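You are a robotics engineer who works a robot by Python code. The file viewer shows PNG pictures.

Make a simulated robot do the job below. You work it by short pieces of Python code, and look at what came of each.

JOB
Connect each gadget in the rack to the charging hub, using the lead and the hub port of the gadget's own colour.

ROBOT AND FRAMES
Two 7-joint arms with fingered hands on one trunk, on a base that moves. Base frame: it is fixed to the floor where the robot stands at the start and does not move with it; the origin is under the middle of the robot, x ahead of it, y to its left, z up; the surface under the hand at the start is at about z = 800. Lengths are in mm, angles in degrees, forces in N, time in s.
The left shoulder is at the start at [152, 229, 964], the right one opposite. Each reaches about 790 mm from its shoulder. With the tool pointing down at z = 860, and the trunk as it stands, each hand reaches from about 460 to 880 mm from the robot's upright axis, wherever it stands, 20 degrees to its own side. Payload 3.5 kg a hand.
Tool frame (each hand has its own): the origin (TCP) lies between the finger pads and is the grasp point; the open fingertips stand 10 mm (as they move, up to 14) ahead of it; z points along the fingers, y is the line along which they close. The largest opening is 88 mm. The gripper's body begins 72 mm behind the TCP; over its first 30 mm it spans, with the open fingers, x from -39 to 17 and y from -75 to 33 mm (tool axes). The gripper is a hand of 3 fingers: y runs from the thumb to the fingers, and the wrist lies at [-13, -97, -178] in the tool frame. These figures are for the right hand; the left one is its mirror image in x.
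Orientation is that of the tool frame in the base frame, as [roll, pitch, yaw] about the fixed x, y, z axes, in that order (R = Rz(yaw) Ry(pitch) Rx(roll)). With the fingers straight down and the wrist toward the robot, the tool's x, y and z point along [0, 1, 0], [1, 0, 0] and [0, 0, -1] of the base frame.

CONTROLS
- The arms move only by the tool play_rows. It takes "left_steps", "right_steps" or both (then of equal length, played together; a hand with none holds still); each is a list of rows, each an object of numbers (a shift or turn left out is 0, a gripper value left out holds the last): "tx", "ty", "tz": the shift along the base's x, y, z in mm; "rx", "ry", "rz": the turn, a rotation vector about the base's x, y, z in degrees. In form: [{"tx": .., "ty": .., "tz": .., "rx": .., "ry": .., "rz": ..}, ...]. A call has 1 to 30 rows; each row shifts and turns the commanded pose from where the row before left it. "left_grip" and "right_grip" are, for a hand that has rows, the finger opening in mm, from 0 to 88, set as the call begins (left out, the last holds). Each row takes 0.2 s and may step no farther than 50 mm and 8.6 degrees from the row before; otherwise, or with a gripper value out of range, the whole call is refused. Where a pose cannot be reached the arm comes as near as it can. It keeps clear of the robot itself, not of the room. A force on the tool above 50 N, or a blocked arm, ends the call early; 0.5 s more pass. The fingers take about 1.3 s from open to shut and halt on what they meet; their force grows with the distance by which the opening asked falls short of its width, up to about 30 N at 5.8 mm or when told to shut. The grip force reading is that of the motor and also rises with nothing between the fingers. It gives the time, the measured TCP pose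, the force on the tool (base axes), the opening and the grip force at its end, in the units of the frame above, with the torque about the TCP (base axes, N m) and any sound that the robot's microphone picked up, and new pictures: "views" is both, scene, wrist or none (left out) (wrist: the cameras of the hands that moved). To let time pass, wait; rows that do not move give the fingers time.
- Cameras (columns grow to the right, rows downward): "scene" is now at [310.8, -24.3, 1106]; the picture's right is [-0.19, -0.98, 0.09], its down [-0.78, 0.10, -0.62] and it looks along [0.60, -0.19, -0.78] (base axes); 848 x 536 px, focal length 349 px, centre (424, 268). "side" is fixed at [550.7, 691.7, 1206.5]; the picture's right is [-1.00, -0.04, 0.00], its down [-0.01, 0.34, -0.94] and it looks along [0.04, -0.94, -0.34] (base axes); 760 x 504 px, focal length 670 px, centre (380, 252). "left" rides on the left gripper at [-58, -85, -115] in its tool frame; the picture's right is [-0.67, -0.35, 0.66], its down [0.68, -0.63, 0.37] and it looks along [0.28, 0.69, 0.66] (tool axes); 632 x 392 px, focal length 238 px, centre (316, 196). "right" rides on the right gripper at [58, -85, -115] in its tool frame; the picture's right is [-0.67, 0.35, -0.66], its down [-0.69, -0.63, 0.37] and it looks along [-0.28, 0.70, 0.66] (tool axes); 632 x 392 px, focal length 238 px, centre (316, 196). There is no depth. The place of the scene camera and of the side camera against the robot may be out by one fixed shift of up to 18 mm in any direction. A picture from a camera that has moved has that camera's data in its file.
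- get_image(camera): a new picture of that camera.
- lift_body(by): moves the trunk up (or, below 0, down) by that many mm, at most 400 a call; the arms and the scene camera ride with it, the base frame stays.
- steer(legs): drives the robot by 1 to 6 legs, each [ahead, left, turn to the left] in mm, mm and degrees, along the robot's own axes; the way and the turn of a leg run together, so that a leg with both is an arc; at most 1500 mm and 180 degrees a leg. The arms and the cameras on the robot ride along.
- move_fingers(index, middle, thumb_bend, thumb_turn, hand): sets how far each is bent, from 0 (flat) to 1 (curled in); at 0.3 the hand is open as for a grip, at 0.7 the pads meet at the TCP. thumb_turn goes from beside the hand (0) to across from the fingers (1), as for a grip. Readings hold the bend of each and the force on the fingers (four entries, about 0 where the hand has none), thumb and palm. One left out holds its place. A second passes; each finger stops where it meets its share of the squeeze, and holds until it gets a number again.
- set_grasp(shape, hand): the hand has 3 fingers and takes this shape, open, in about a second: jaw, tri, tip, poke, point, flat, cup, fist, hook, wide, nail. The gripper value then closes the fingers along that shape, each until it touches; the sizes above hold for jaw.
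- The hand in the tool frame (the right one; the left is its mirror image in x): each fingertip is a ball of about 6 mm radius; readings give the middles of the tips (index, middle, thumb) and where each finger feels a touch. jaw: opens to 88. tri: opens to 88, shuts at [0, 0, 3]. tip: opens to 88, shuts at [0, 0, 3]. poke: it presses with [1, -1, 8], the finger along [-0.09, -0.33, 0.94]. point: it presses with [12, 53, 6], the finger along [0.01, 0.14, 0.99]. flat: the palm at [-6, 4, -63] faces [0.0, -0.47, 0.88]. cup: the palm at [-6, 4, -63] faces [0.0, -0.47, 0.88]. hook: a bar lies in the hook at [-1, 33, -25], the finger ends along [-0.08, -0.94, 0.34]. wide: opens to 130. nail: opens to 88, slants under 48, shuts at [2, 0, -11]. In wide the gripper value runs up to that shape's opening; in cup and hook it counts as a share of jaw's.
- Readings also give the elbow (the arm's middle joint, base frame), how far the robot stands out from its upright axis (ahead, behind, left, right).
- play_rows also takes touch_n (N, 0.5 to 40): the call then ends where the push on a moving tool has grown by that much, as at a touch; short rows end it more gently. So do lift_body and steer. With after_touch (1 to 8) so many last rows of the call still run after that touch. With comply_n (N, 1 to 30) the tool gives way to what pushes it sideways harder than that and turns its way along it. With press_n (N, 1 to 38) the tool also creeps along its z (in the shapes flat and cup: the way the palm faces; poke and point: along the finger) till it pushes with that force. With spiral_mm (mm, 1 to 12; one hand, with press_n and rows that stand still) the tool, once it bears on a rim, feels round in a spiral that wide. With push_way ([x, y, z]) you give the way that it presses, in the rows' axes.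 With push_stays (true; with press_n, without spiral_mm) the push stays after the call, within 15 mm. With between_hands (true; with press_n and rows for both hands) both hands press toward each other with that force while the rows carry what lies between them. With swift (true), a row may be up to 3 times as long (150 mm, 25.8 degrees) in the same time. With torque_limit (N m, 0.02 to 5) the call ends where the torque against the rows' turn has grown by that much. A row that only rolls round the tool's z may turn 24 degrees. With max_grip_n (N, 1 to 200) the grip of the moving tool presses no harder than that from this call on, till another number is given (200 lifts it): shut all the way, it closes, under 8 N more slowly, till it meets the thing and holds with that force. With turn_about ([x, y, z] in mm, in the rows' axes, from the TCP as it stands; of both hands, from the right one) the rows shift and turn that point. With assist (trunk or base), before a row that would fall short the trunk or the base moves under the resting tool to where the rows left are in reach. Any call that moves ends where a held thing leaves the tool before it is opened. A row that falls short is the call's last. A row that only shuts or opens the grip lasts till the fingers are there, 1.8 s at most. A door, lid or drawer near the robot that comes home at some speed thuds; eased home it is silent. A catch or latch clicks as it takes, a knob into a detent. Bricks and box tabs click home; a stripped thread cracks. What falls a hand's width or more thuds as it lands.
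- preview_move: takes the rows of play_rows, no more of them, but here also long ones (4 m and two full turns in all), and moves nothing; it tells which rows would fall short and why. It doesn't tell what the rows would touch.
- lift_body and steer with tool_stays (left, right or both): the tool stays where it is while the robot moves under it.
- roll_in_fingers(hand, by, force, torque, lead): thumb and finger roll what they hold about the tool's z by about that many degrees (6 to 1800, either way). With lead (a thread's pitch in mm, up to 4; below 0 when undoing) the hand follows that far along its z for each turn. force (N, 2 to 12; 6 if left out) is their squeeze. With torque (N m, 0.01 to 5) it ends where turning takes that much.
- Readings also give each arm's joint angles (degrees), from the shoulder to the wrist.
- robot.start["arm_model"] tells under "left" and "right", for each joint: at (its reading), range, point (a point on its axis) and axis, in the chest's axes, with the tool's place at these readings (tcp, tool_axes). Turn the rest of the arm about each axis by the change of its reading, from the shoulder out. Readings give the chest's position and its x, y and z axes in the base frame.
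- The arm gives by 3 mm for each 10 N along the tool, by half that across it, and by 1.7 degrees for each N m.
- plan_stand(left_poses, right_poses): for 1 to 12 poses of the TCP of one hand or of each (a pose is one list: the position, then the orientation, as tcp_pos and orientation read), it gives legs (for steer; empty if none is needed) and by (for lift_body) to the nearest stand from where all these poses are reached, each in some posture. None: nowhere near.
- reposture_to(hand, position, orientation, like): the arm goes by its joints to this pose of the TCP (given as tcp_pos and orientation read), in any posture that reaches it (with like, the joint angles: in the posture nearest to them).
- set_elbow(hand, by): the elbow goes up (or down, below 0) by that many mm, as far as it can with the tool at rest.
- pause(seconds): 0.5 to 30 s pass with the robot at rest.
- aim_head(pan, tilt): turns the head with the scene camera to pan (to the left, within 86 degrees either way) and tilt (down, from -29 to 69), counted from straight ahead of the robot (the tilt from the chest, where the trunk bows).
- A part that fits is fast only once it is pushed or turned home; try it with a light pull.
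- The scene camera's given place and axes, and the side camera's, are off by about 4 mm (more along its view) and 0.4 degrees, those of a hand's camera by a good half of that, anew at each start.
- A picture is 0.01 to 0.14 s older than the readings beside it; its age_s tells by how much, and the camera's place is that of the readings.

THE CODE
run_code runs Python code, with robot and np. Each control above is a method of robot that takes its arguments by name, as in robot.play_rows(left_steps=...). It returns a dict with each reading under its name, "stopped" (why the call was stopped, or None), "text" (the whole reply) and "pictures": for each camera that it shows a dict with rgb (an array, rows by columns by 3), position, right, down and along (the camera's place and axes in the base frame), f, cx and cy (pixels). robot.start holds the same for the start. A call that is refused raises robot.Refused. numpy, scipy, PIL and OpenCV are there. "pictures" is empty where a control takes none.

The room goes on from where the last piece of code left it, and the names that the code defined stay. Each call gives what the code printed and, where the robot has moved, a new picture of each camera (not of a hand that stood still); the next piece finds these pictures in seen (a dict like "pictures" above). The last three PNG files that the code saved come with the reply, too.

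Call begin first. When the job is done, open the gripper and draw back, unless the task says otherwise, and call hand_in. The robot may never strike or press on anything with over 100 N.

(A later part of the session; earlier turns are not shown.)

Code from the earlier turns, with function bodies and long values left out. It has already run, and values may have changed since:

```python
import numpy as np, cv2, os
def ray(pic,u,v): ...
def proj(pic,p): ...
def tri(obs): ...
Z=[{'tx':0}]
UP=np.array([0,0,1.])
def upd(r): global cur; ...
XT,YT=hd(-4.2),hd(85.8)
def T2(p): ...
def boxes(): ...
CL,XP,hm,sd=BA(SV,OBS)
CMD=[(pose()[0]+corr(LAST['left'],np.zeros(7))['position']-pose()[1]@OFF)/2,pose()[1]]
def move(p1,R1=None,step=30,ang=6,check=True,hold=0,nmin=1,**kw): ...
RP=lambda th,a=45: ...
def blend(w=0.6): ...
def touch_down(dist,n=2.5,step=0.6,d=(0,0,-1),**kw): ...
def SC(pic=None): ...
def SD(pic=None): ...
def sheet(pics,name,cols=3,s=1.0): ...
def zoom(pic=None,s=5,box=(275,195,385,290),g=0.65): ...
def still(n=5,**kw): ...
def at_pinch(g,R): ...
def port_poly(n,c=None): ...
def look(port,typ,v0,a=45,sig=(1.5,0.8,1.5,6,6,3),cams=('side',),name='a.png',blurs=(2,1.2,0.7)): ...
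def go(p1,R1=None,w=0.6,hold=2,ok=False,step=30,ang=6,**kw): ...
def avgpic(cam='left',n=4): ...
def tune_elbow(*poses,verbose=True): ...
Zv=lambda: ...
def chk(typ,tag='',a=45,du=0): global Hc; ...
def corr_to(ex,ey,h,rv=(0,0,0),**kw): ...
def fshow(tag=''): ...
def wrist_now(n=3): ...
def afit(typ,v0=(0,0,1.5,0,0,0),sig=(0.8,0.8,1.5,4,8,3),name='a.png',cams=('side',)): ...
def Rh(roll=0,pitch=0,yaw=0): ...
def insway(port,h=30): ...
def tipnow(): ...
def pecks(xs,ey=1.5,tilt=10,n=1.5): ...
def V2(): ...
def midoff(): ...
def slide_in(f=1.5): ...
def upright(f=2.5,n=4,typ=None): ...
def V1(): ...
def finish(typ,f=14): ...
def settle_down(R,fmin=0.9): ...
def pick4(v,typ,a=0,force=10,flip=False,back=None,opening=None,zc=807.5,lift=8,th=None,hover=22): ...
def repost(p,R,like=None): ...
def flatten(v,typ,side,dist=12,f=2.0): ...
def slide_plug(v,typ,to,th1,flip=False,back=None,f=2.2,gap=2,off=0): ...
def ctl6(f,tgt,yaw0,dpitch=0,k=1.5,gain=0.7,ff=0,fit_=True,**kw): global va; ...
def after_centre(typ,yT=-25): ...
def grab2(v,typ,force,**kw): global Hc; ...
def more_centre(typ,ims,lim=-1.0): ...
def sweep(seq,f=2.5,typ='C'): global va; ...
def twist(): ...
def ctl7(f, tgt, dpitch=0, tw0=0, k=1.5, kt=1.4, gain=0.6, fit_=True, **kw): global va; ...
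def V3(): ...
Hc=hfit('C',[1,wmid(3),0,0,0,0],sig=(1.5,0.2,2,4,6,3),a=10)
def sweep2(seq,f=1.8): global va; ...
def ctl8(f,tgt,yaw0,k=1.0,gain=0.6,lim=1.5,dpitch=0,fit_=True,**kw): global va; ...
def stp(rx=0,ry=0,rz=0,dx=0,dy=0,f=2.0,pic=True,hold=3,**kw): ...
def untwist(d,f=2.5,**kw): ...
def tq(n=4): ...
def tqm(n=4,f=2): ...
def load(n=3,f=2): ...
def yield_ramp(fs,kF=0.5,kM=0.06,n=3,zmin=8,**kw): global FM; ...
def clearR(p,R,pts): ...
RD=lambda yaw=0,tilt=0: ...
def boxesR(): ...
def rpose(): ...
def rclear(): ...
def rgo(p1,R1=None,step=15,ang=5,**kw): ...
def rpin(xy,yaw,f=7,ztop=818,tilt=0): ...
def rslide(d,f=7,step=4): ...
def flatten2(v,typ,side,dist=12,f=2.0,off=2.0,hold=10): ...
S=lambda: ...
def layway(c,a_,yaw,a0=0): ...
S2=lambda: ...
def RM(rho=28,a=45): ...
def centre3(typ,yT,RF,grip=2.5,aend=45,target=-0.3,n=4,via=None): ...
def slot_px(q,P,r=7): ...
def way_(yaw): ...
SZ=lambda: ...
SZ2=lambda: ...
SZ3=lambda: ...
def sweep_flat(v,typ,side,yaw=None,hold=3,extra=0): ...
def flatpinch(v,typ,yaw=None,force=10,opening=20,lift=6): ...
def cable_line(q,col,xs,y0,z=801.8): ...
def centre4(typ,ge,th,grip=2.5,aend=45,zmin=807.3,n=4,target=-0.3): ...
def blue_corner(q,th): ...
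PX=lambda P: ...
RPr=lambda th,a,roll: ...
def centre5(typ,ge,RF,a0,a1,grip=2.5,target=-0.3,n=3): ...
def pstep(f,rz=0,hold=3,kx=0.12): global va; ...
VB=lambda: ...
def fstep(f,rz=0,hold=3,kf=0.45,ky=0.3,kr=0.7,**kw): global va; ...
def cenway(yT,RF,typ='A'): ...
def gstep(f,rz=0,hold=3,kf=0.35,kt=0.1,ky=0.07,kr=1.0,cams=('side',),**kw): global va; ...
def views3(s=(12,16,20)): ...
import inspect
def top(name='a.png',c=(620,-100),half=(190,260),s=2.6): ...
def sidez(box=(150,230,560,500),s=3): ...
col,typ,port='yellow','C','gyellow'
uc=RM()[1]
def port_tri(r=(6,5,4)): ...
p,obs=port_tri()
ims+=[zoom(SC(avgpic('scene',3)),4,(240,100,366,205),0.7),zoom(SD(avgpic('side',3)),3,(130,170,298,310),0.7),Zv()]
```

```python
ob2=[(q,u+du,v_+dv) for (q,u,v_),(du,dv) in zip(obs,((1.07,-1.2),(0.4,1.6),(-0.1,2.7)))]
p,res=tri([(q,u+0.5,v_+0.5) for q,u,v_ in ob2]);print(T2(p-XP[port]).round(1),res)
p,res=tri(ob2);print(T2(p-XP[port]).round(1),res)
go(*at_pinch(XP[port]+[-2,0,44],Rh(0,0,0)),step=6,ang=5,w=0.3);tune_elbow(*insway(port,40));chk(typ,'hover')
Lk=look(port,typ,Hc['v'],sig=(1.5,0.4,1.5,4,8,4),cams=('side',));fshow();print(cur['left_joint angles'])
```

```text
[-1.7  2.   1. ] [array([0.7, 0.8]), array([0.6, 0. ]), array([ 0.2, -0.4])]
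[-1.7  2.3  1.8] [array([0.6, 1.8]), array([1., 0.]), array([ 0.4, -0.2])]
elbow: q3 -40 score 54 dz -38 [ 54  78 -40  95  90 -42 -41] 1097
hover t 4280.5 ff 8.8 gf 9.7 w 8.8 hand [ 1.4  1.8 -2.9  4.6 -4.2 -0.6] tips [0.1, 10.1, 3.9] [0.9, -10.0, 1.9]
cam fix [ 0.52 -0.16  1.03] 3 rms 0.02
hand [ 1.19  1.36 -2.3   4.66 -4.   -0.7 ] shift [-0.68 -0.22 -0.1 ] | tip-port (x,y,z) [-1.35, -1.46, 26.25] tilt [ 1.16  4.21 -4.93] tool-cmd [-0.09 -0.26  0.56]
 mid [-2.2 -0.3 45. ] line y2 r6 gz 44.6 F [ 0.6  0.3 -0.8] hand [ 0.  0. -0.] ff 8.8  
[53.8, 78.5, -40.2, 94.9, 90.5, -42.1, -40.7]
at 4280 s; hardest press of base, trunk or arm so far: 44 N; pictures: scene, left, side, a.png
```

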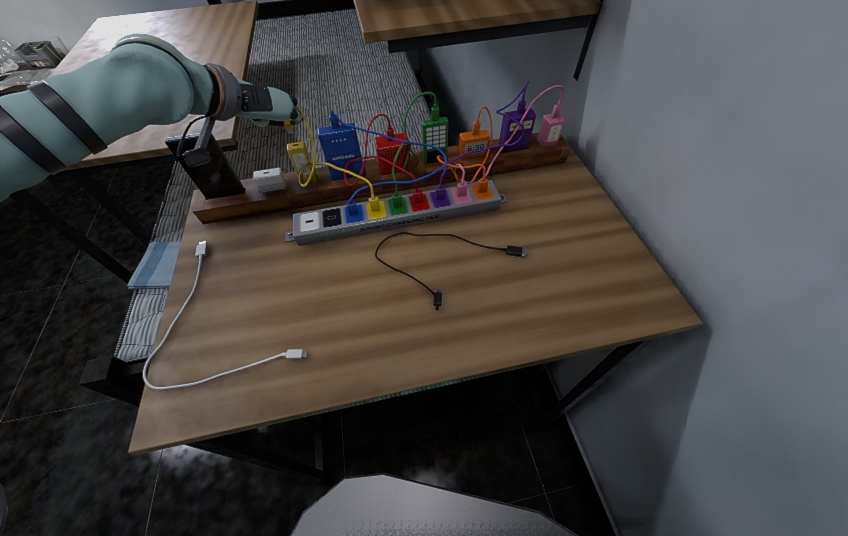

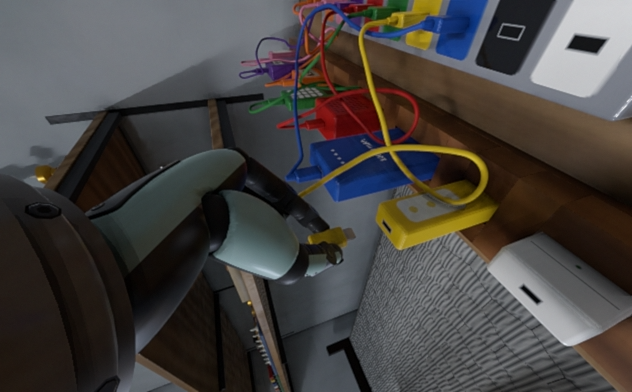

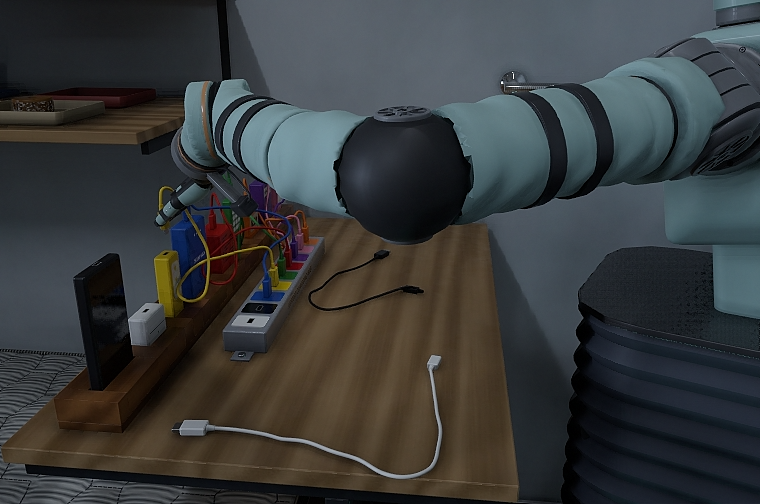

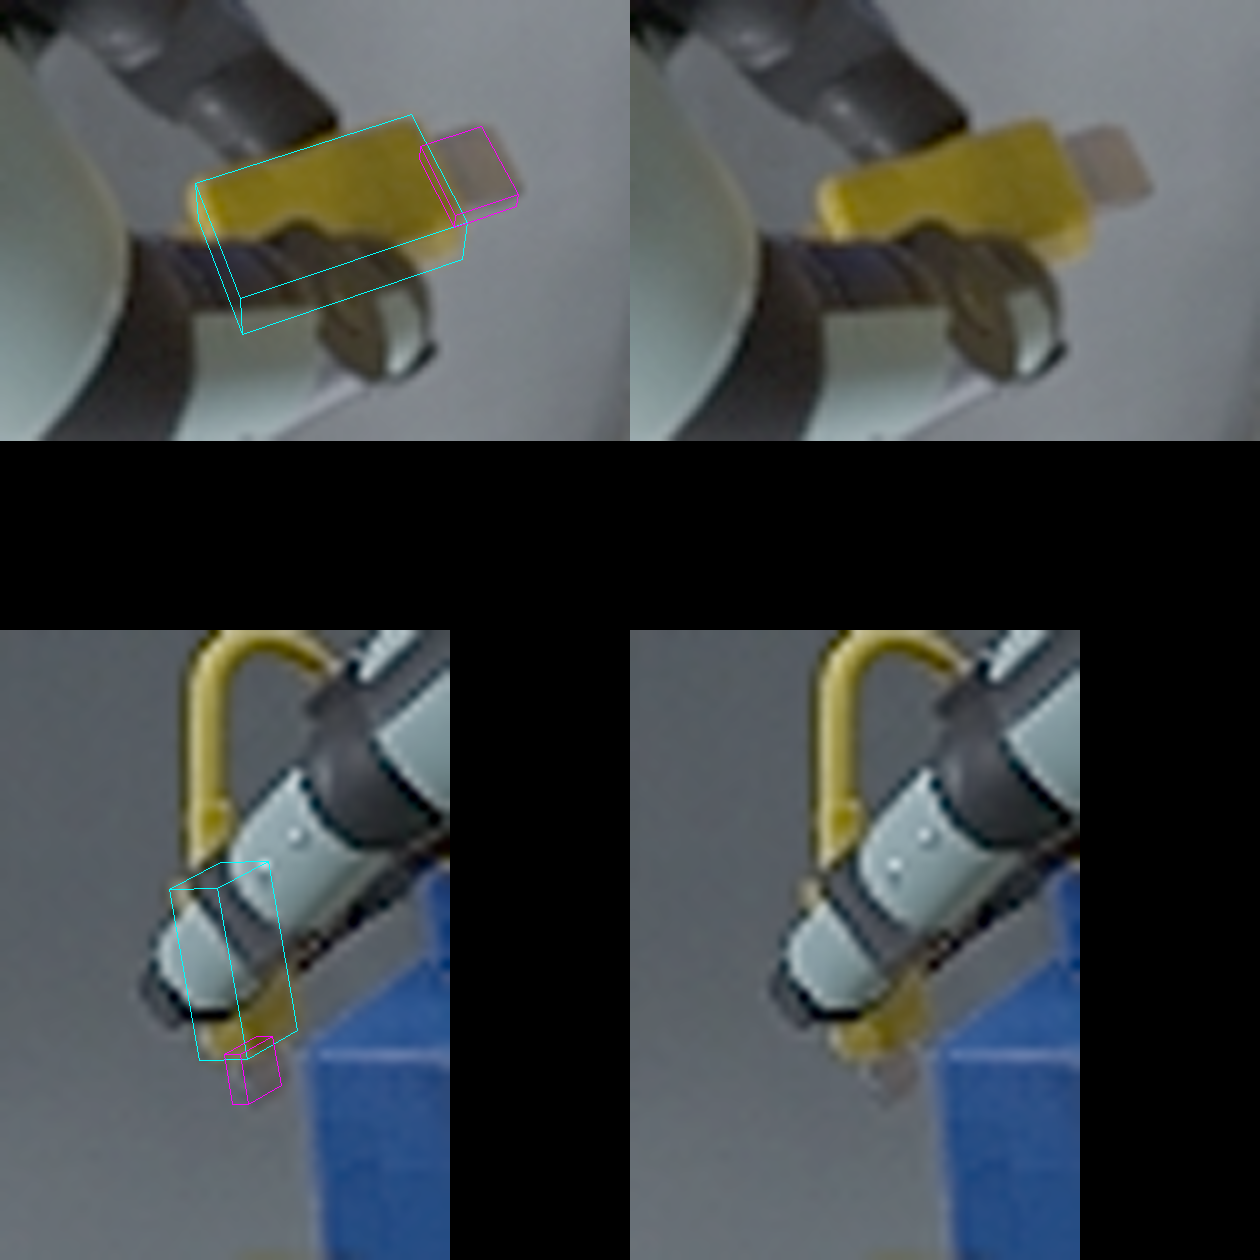

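```python
def slot2(q,P,thr=0.62,r=9):
    u,v_=proj(q,P);x0,y0=int(u-r),int(v_-r);g=q['rgb'][y0:y0+2*r+1,x0:x0+2*r+1].astype(np.float32).sum(2)
    g=cv2.resize(g,None,fx=4,fy=4,interpolation=cv2.INTER_CUBIC)
    cl=cv2.morphologyEx(g,cv2.MORPH_CLOSE,cv2.getStructuringElement(cv2.MORPH_ELLIPSE,(21,21)));d=cl-g
    yy,xx=np.mgrid[:g.shape[0],:g.shape[1]];c=(r+0.5)*4
    k=np.unravel_index((d*np.exp(-((xx-c)**2+(yy-c)**2)/(2*22**2))).argmax(),d.shape)
    n,lab=cv2.connectedComponents((d>0.4*d[k]).astype(np.uint8));w=d*(lab==lab[k])
    return x0+((w*xx).sum()/w.sum()+0.5)/4,y0+((w*yy).sum()/w.sum()+0.5)/4
def port_tri(cams=('left','side','scene'),name='a.png'):
    obs=[]
    for c in cams:
        q={'left':lambda:wrist_now()[0],'side':lambda:SD(avgpic('side',3)),'scene':lambda:SC(avgpic('scene',3))}[c]()
        obs.append((q,*slot2(q,XP[port])))
    p,res=tri(obs);print('tri',T2(p-XP[port]).round(1),res);ims=[]
    for q,u,v_ in obs:
        b=(int(u)-18,int(v_)-15);im=zoom(q,14,(*b,b[0]+36,b[1]+30),0.7).copy();cv2.drawMarker(im,(int((u-b[0])*14),int((v_-b[1])*14)),(255,0,0),cv2.MARKER_CROSS,12,1)
        cv2.polylines(im,[np.round((proj(q,port_poly(port))-b)*14).astype(np.int32)],True,(0,255,0),1);ims.append(im)
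        o,d=ray(q,u,v_);print('  on plane',T2(o+d*(XP[port][2]-o[2])/d[2]-XP[port]).round(1))
    sheet(ims,name,3);return p,obs
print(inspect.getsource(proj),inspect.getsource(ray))
p,obs=port_tri()
```

```text
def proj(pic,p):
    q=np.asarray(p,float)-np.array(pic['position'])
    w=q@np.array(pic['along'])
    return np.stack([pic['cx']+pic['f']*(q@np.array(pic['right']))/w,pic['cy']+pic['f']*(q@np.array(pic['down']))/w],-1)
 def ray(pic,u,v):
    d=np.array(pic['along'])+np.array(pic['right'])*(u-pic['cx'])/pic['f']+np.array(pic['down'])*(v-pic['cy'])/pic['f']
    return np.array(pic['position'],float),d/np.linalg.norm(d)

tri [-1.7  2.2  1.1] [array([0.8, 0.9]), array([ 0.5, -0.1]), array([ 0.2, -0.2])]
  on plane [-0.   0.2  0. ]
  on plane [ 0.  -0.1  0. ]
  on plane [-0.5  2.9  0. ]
at 4280 s; hardest press of base, trunk or arm so far: 44 N; pictures: a.png
```

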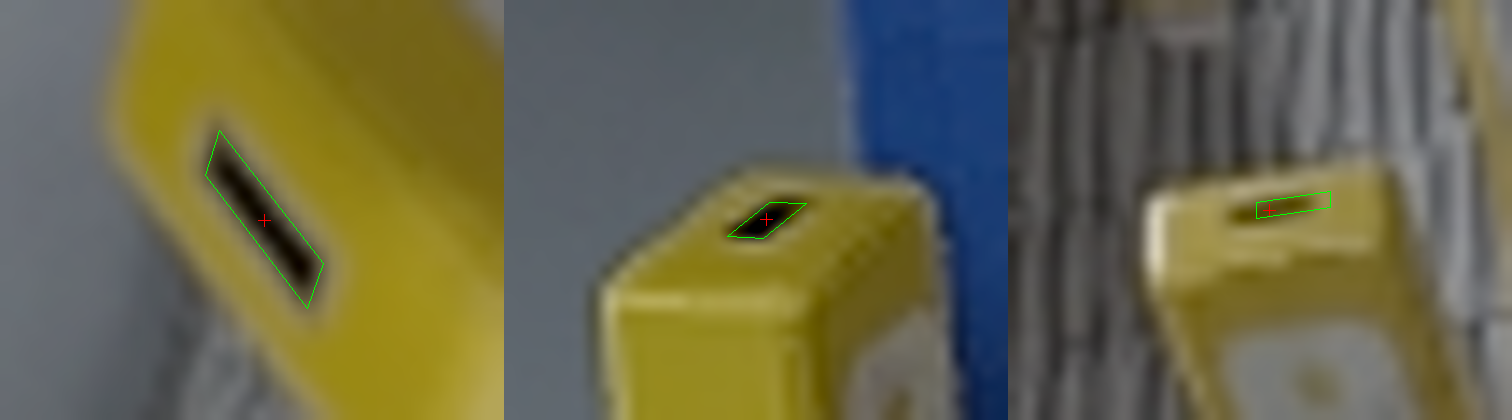

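```python
corr_to(0,0.5,7,rv=-YT*4+UP*0.5)
Lk=look(port,typ,Lk['v'],sig=(1.5,0.4,1.5,4,6,4),cams=('side',));fshow();print(cur['left_joint angles'])
```

```text
cam fix [0.8  0.9  0.57] 3 rms 0.02
hand [ 0.98  0.9  -1.59  4.78 -6.1  -1.13] shift [-0.46 -0.1  -0.18] | tip-port (x,y,z) [-0.59, 1.63, 7.75] tilt [ 1.08  2.18 -4.61] tool-cmd [0.67 0.4  1.12]
 mid [-1.3  2.1 25.9] line y2 r3 gz 25.8 F [-0.2 -0.  -0.1] hand [ 0. -4.  0.] ff 8.7  
[49.4, 77.9, -39.6, 96.8, 80.1, -35.4, -38.5]
at 4282 s; hardest press of base, trunk or arm so far: 44 N; pictures: scene, left, side, a.png
```

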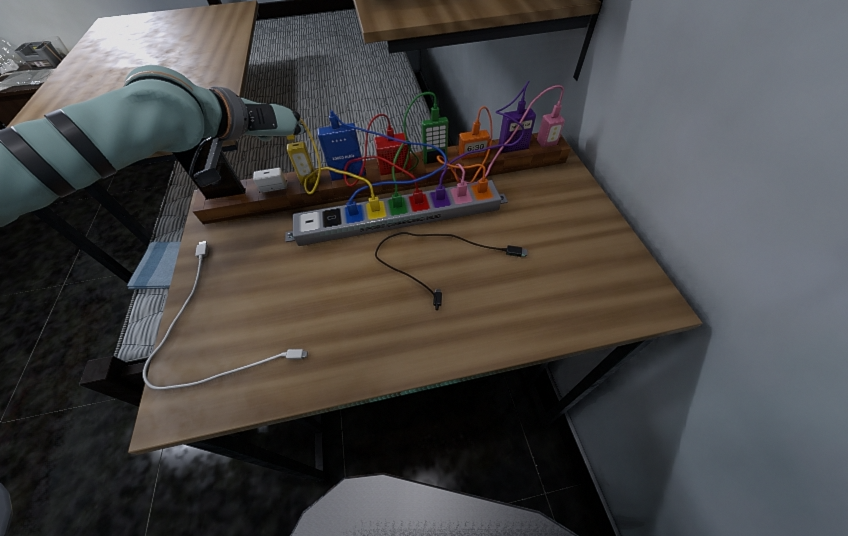

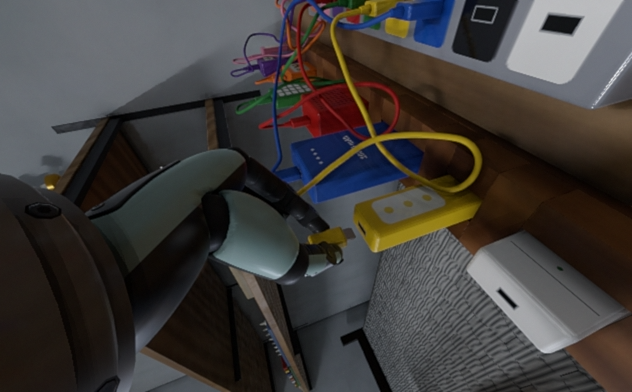

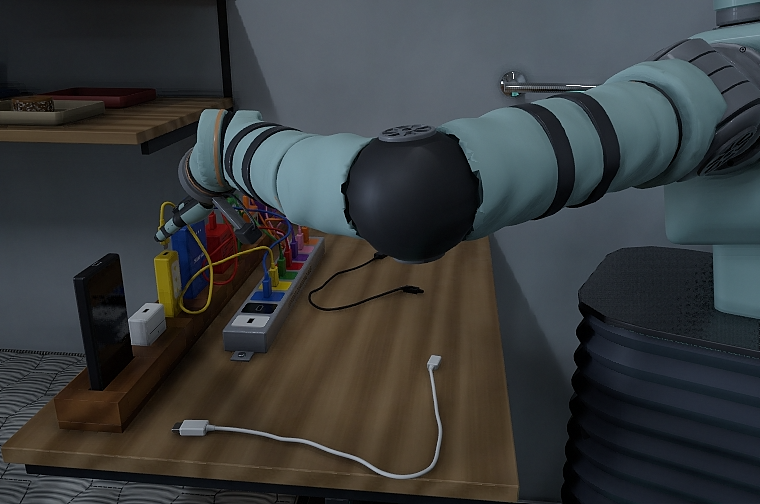

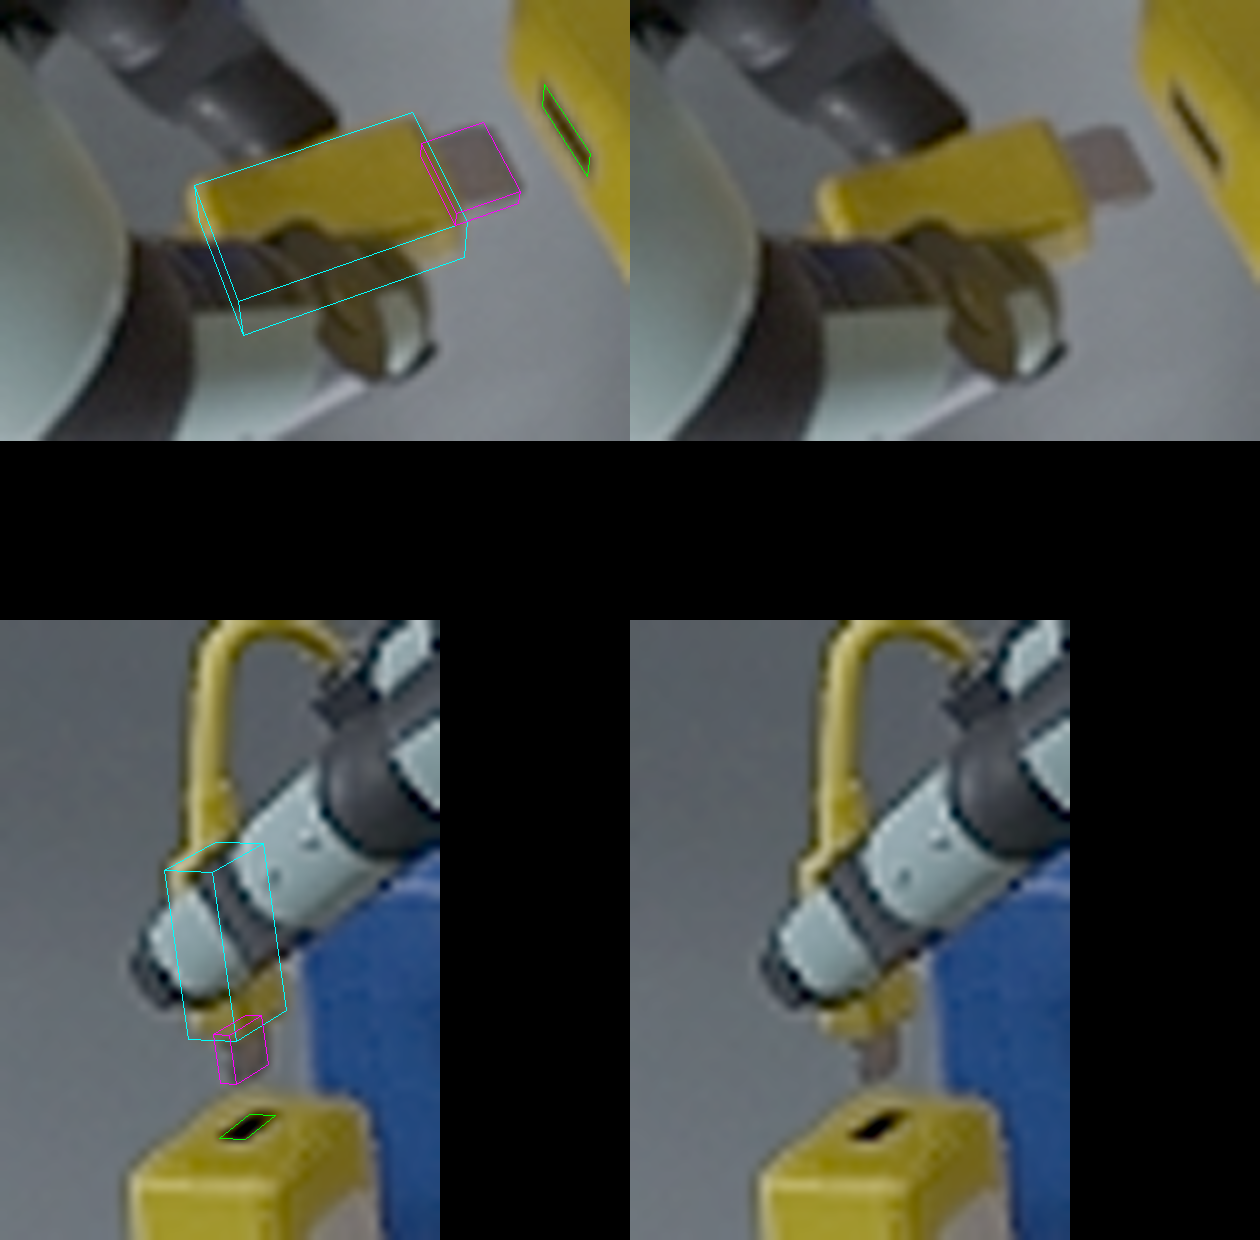

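```python
VREF=Lk['v'].copy();VREF[3]=2.5
tipnow();print(Lk['e'],Lk['ang'])
corr_to(0.2,1.3,4,rv=XT*(9-Lk['ang'][0])-YT*1)
ims=[];ok=pecks([0.2,0.8,-0.4,1.4,-1.0],ey=1.3,tilt=9);print(ok)
sheet(ims[-6:]+views3()[1:2],'a.png',3)
```

```text
[-0.68  1.56  7.66] [ 1.    2.2  -2.31]
peck 0.2 air [0.1 0.8 2.4] down [-0.1  1.7  0.4] corner -0.3 F [ 0.1 -0.4  0.4]
peck 0.8 air [0.4 0.9 2.5] down [-0.4  1.1 -1.7] corner -2.3 F [-0.1 -0.1  0.4]
True
at 4295 s; hardest press of base, trunk or arm so far: 44 N; pictures: scene, left, side, a.png
```

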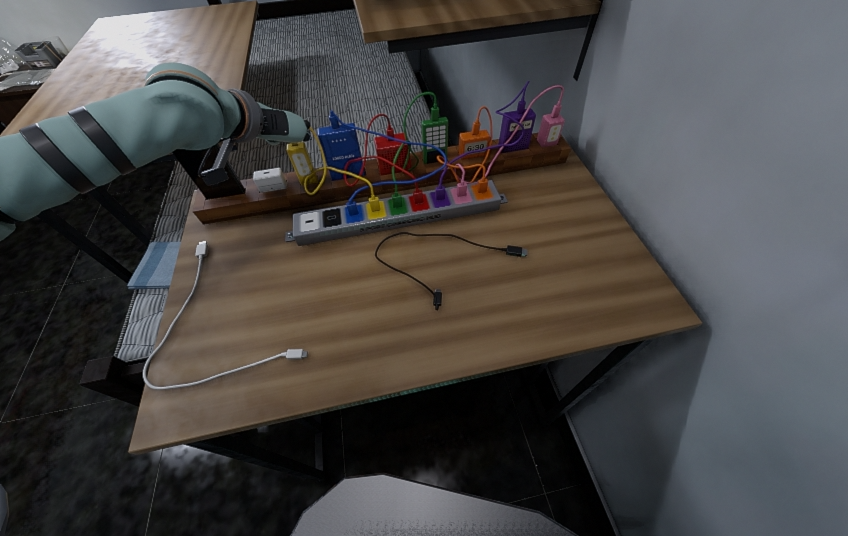

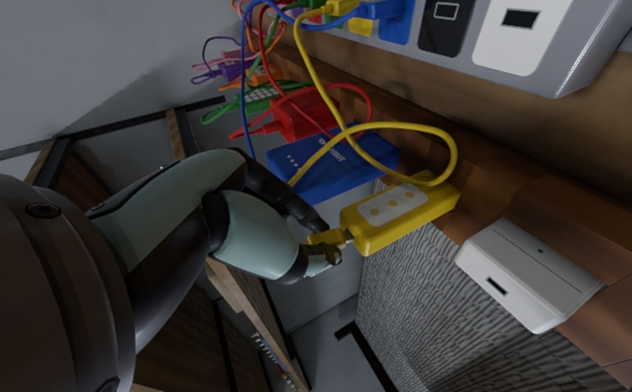

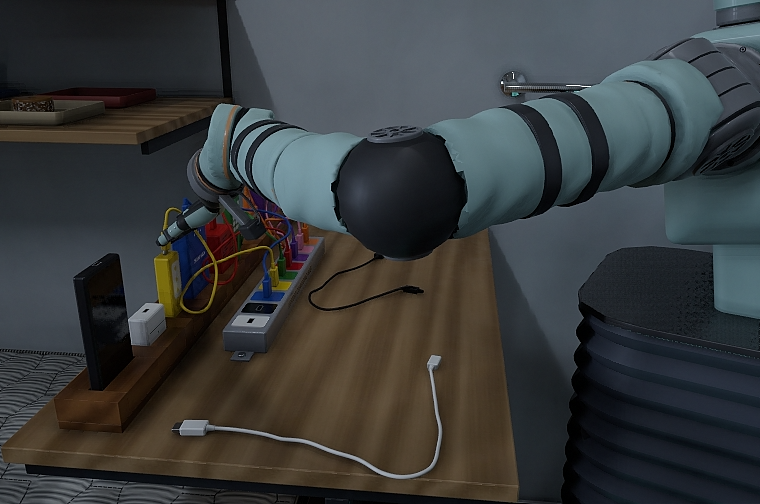

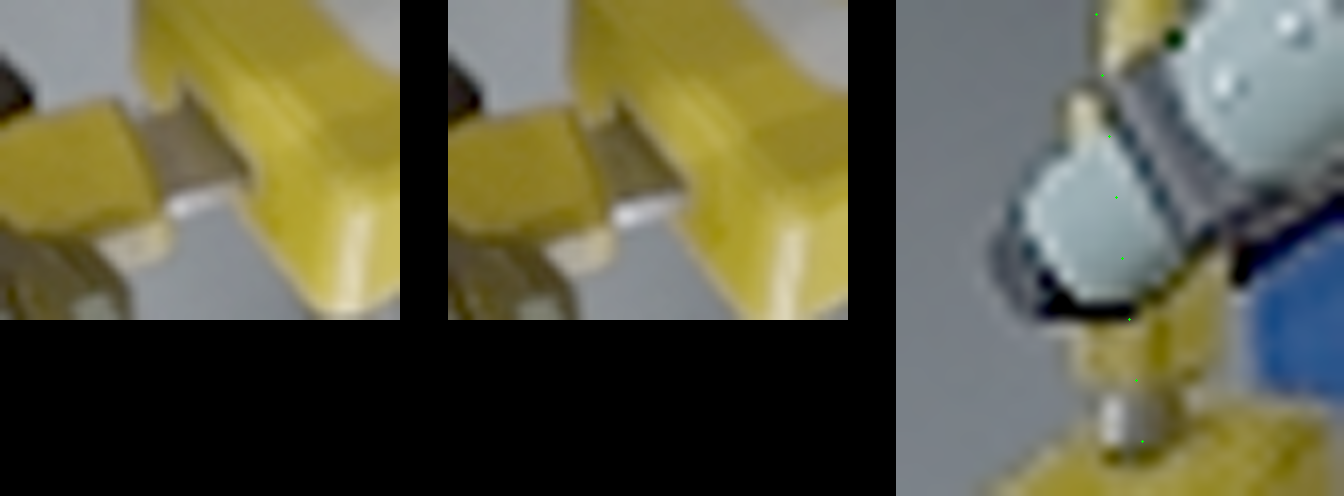

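```python
MO=midoff();print(MO);slide_in();upright()
va=afit(typ,v0=(0,0,1.5,0,0,0));sheet(ims[-8:],'b.png',4)
```

```text
[-1.34  0.76 18.17]
slide e [-0.6  0.1 -2. ] F [-0.   0.5  1.5]
slide e [-0.2 -0.6 -2.5] F [-0.1 -0.4  1.6]
slide e [-0.2 -1.3 -1.8] F [0.2 0.2 0.5]
up depth 1.4 mid [-0.4 -2.1 16.8] line y1 r15 gz 15.4 F [ 0.1 -0.5  2.6] hand [ 4. -5.  3.] ff 8.7  
up depth 1.9 mid [-1.5 -1.4 16.2] line y-2 r11 gz 14.8 F [0.2 0.1 2.6] hand [ 0. -5.  1.] ff 8.6  
up depth 1.2 mid [-0.9 -0.2 16.9] line y-5 r10 gz 15.5 F [ 0.1 -0.1  2.2] hand [-1. -5. -2.] ff 8.9  
up depth 1.4 mid [-1.6  0.2 16.8] line y-2 r9 gz 15.4 F [-0.  -0.2  2.4] hand [-1. -5.  1.] ff 8.9  
afit port [0.4 1.6] depth 0.7 tilt [ 6.2 -6.9  1.8] sd [0.2 0.2 0.1 0.7 0.7 1. ]
at 4304 s; hardest press of base, trunk or arm so far: 44 N; pictures: scene, left, side, a.png, b.png
```

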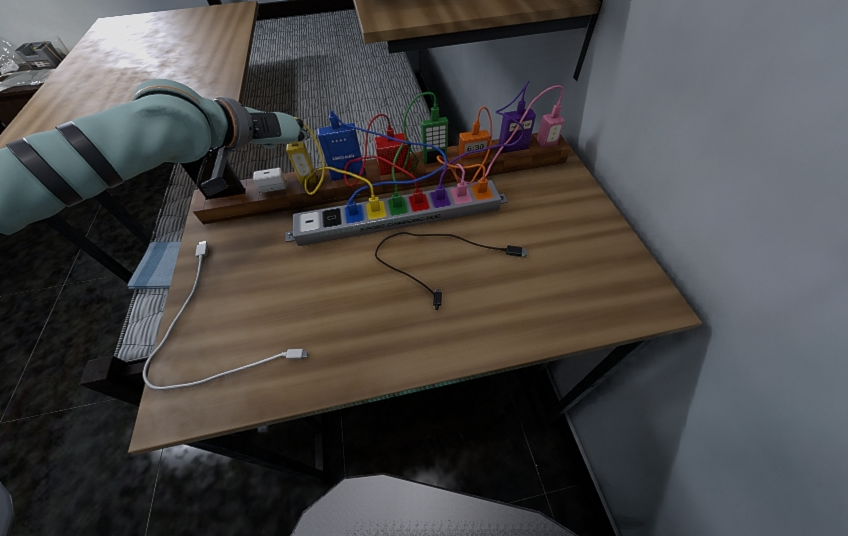

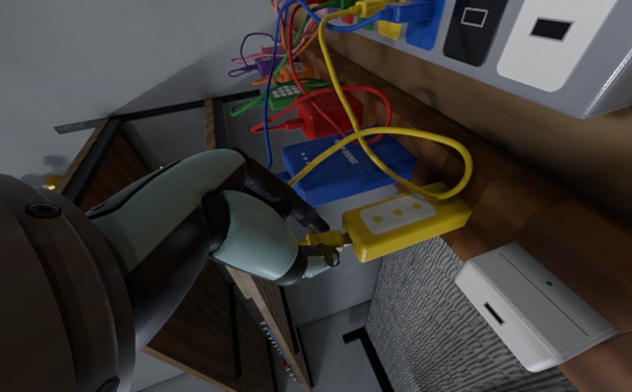

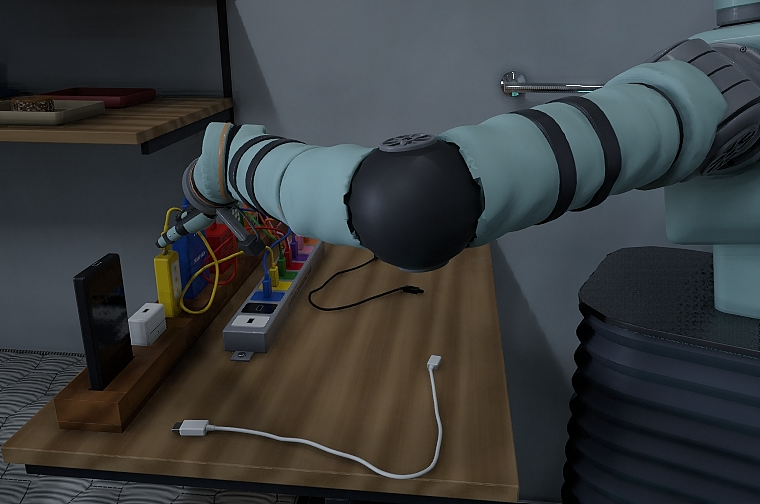

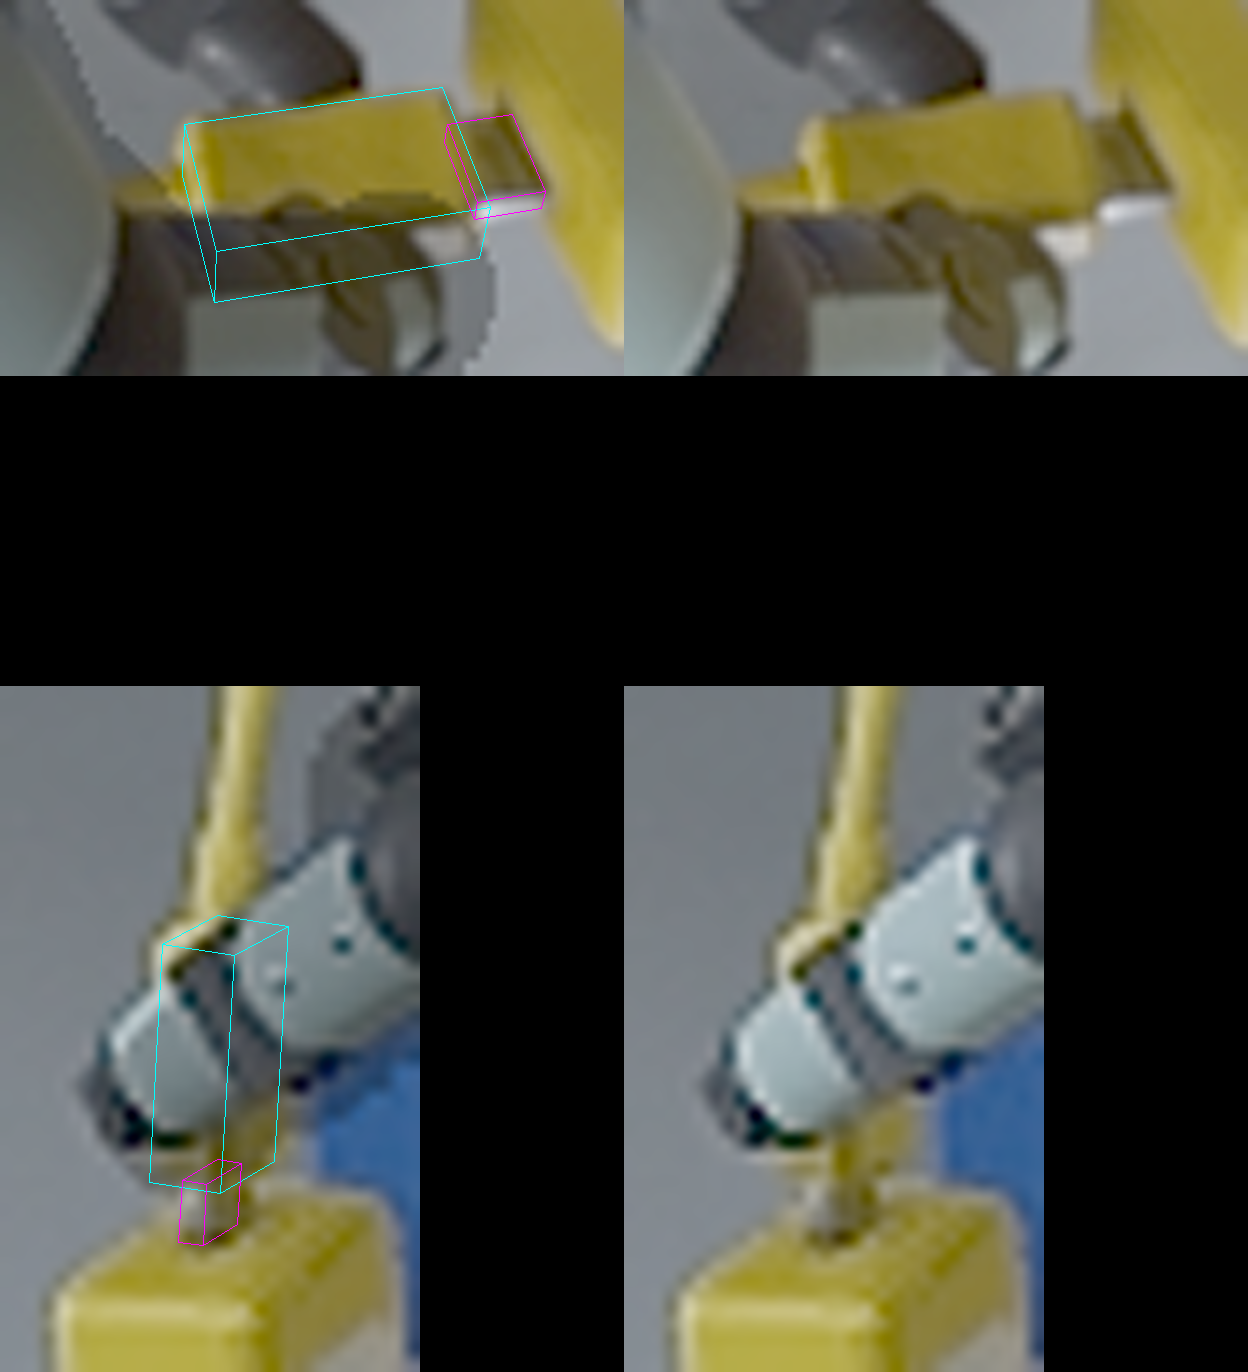

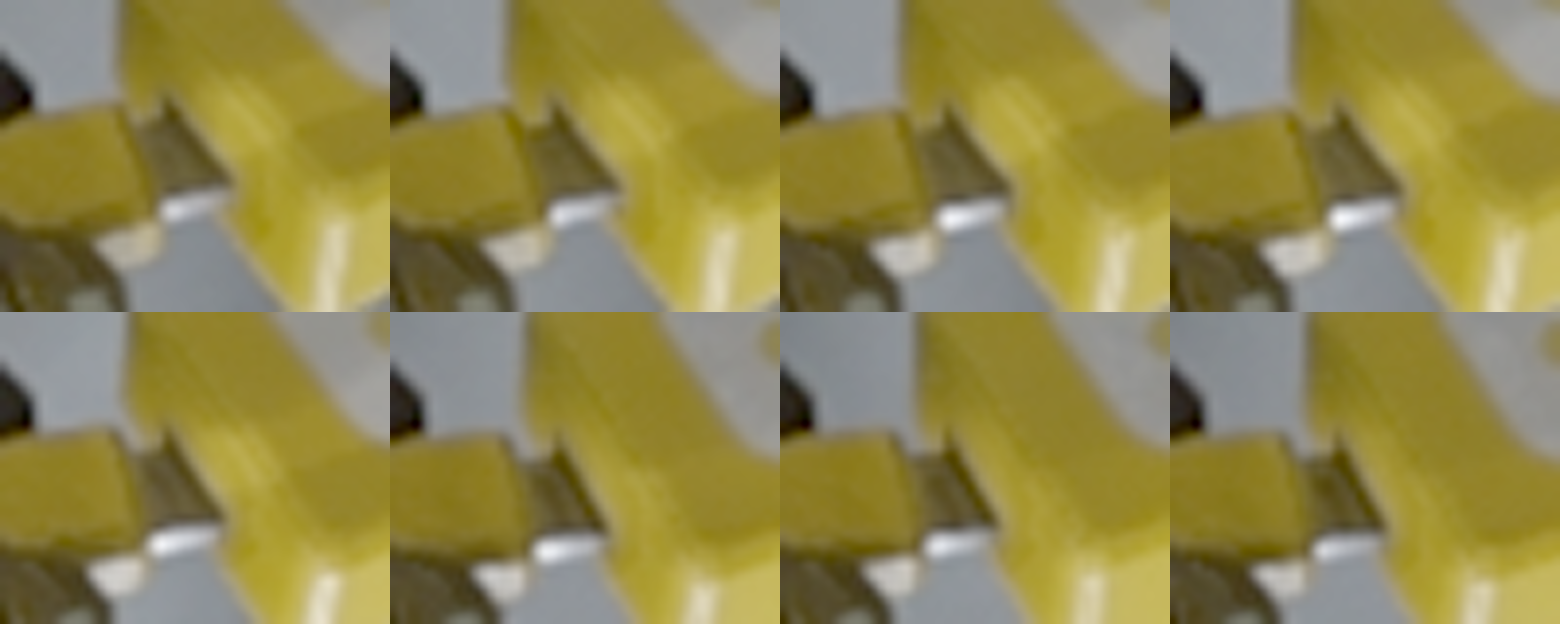

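```python
r=upd(robot.play_rows(left_steps=Z*3,press_n=1,push_way=[0,0,-1],views='wrist'));blend(1.0)
move(CMD[0]+[0,0,6],step=1,hold=3,views='wrist');chk(typ,'up')
Lk=look(port,typ,Hc['v'],sig=(1.5,0.4,1.5,4,6,4),cams=('side',));fshow()
```

```text
up t 4306.7 ff 8.9 gf 9.5 w 8.9 hand [ 0.8  1.8 -3.3  1.4  0.4 -4.9] tips [0.1, 10.1, 3.9] [1.8, -9.8, 1.9]
cam fix [ 0.03  0.06 -0.9 ] 2 rms 0.01
hand [ 0.46  1.29 -2.47  1.21  0.14 -5.84] shift [-0.35 -0.07 -0.08] | tip-port (x,y,z) [1.06, 0.3, 2.93] tilt [ 4.31 -4.92 -0.41] tool-cmd [-0.26  0.22 -2.39]
 mid [-2.7  0.  21.2] line y2 r6 gz 20.4 F [ 0.2 -0.1 -0.7] hand [-1. -5.  0.] ff 8.9
at 4307 s; hardest press of base, trunk or arm so far: 44 N; pictures: scene, left, side, a.png
```

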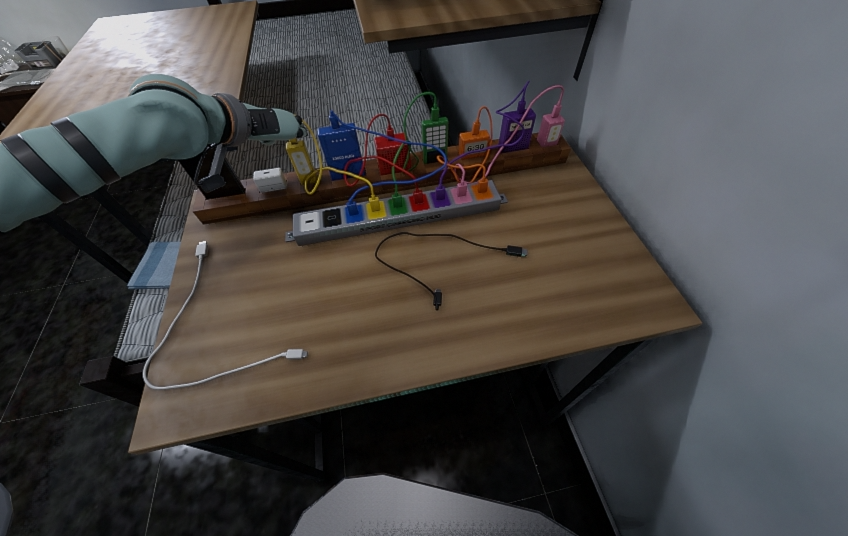

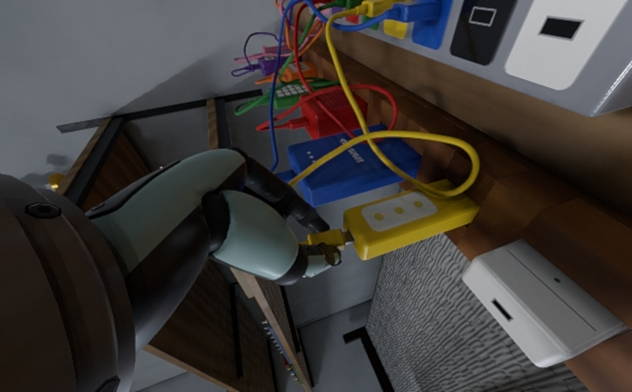

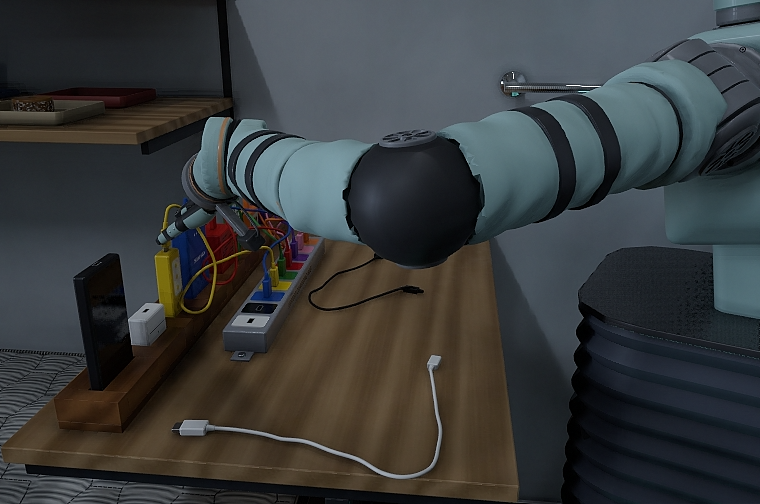

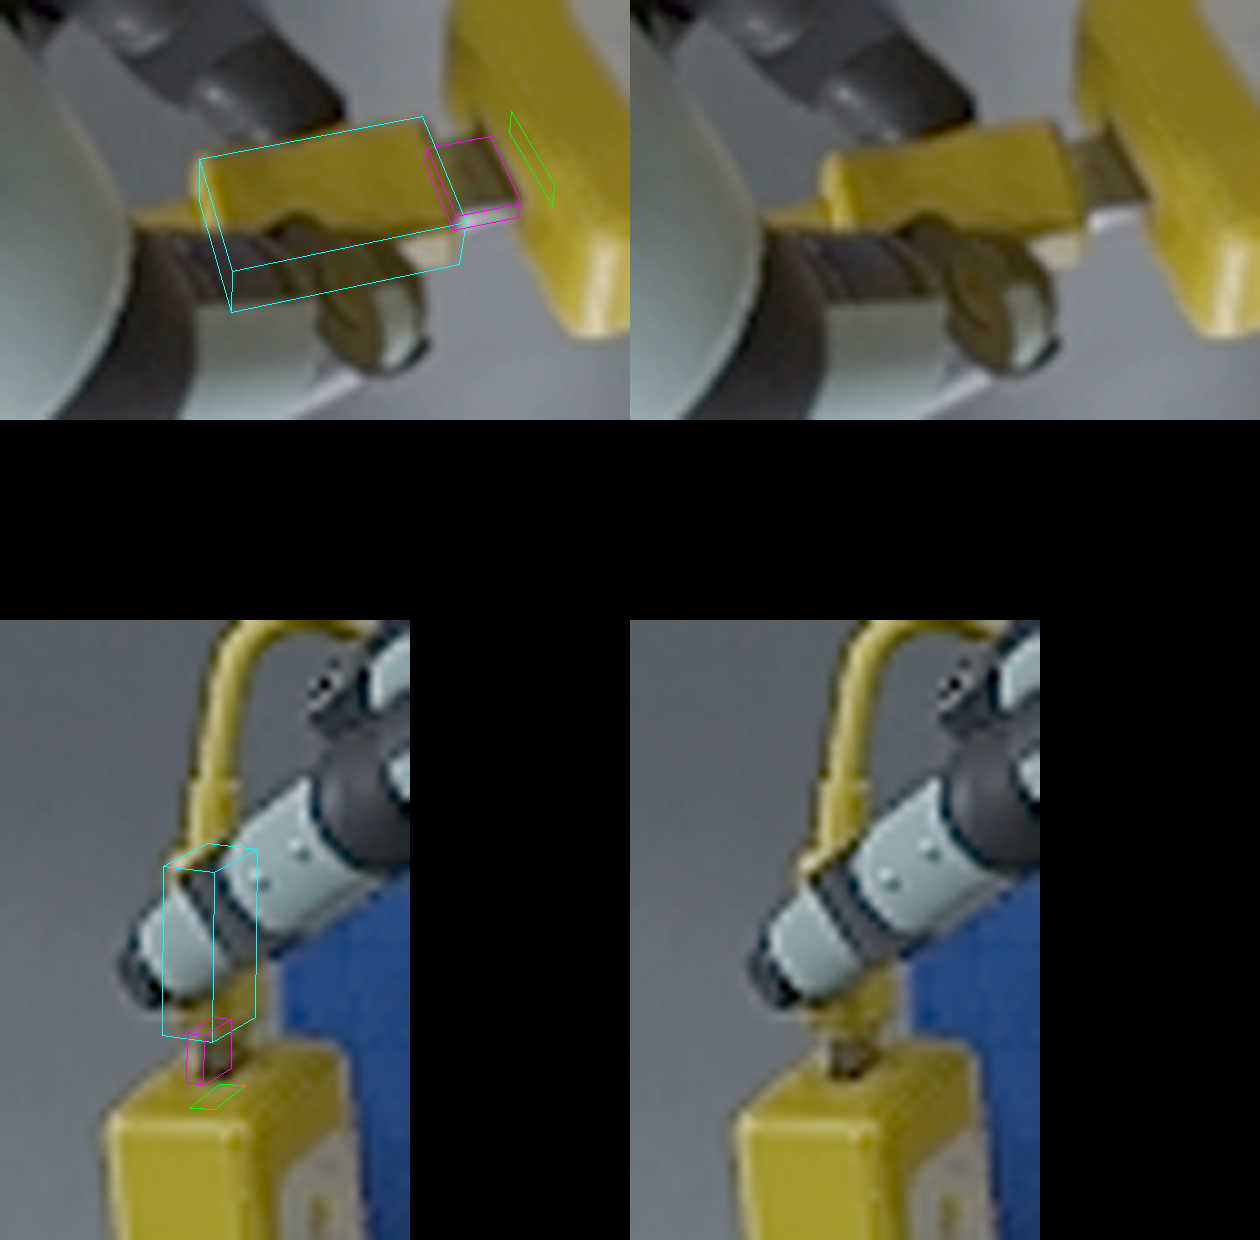

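```python
VREF=Lk['v'].copy();MO=midoff();print(MO)
r=touch_down(7,n=1.5,step=0.5);print(r['stopped'] and r['stopped'][:60]);fshow('down')
ims=[]
for i in range(3):
    h=ctl6(3,(-1.0,1.3),0,dpitch=3,k=1.0,gain=0.5)
sheet(views3(),'a.png',3);sheet(ims,'b.png',3)
```

```text
[-1.89  1.21 18.39]
stopped in row 13 (left hand): the force on the tool changed
down mid [-2.4 -0.2 16.7] line y2 r6 gz 15.9 F [-0.2 -0.2  0.1] hand [-1. -5.  0.] ff 9.0 stopped in row 13 (left hand): the force on the tool changed by as much as was asked; the commanded pose now lies on the row's line, as far along as the tool got 
f3.0 mid [-2.   0.3 16.2] line y0 r5 gz 15.4 F [ 0.  -0.2  2.4] hand [-2. -2. -0.] ff 8.9  
afit port [0.1 1.9] depth 0.2 tilt [ 4.5 -6.8  2.3] sd [0.2 0.2 0.1 0.8 0.8 1. ]
f3.0 mid [-1.1  1.  16.4] line y-2 r7 gz 15.2 F [ 0.1 -0.5  3. ] hand [-3.  1. -1.] ff 9.0  
afit port [-0.2  2.1] depth 0.1 tilt [ 2.6 -7.3  2. ] sd [0.3 0.2 0.1 0.9 0.9 1. ]
f3.0 mid [-1.3  2.  16.3] line y-2 r6 gz 15.1 F [ 0.6 -0.6  3.6] hand [-4.  4.  1.] ff 8.9  
afit port [-0.4  2.7] depth 0.3 tilt [ 1.7 -6.4  3.8] sd [0.2 0.2 0.2 0.8 0.8 1. ]
at 4314 s; hardest press of base, trunk or arm so far: 44 N; pictures: scene, left, side, a.png, b.png
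```

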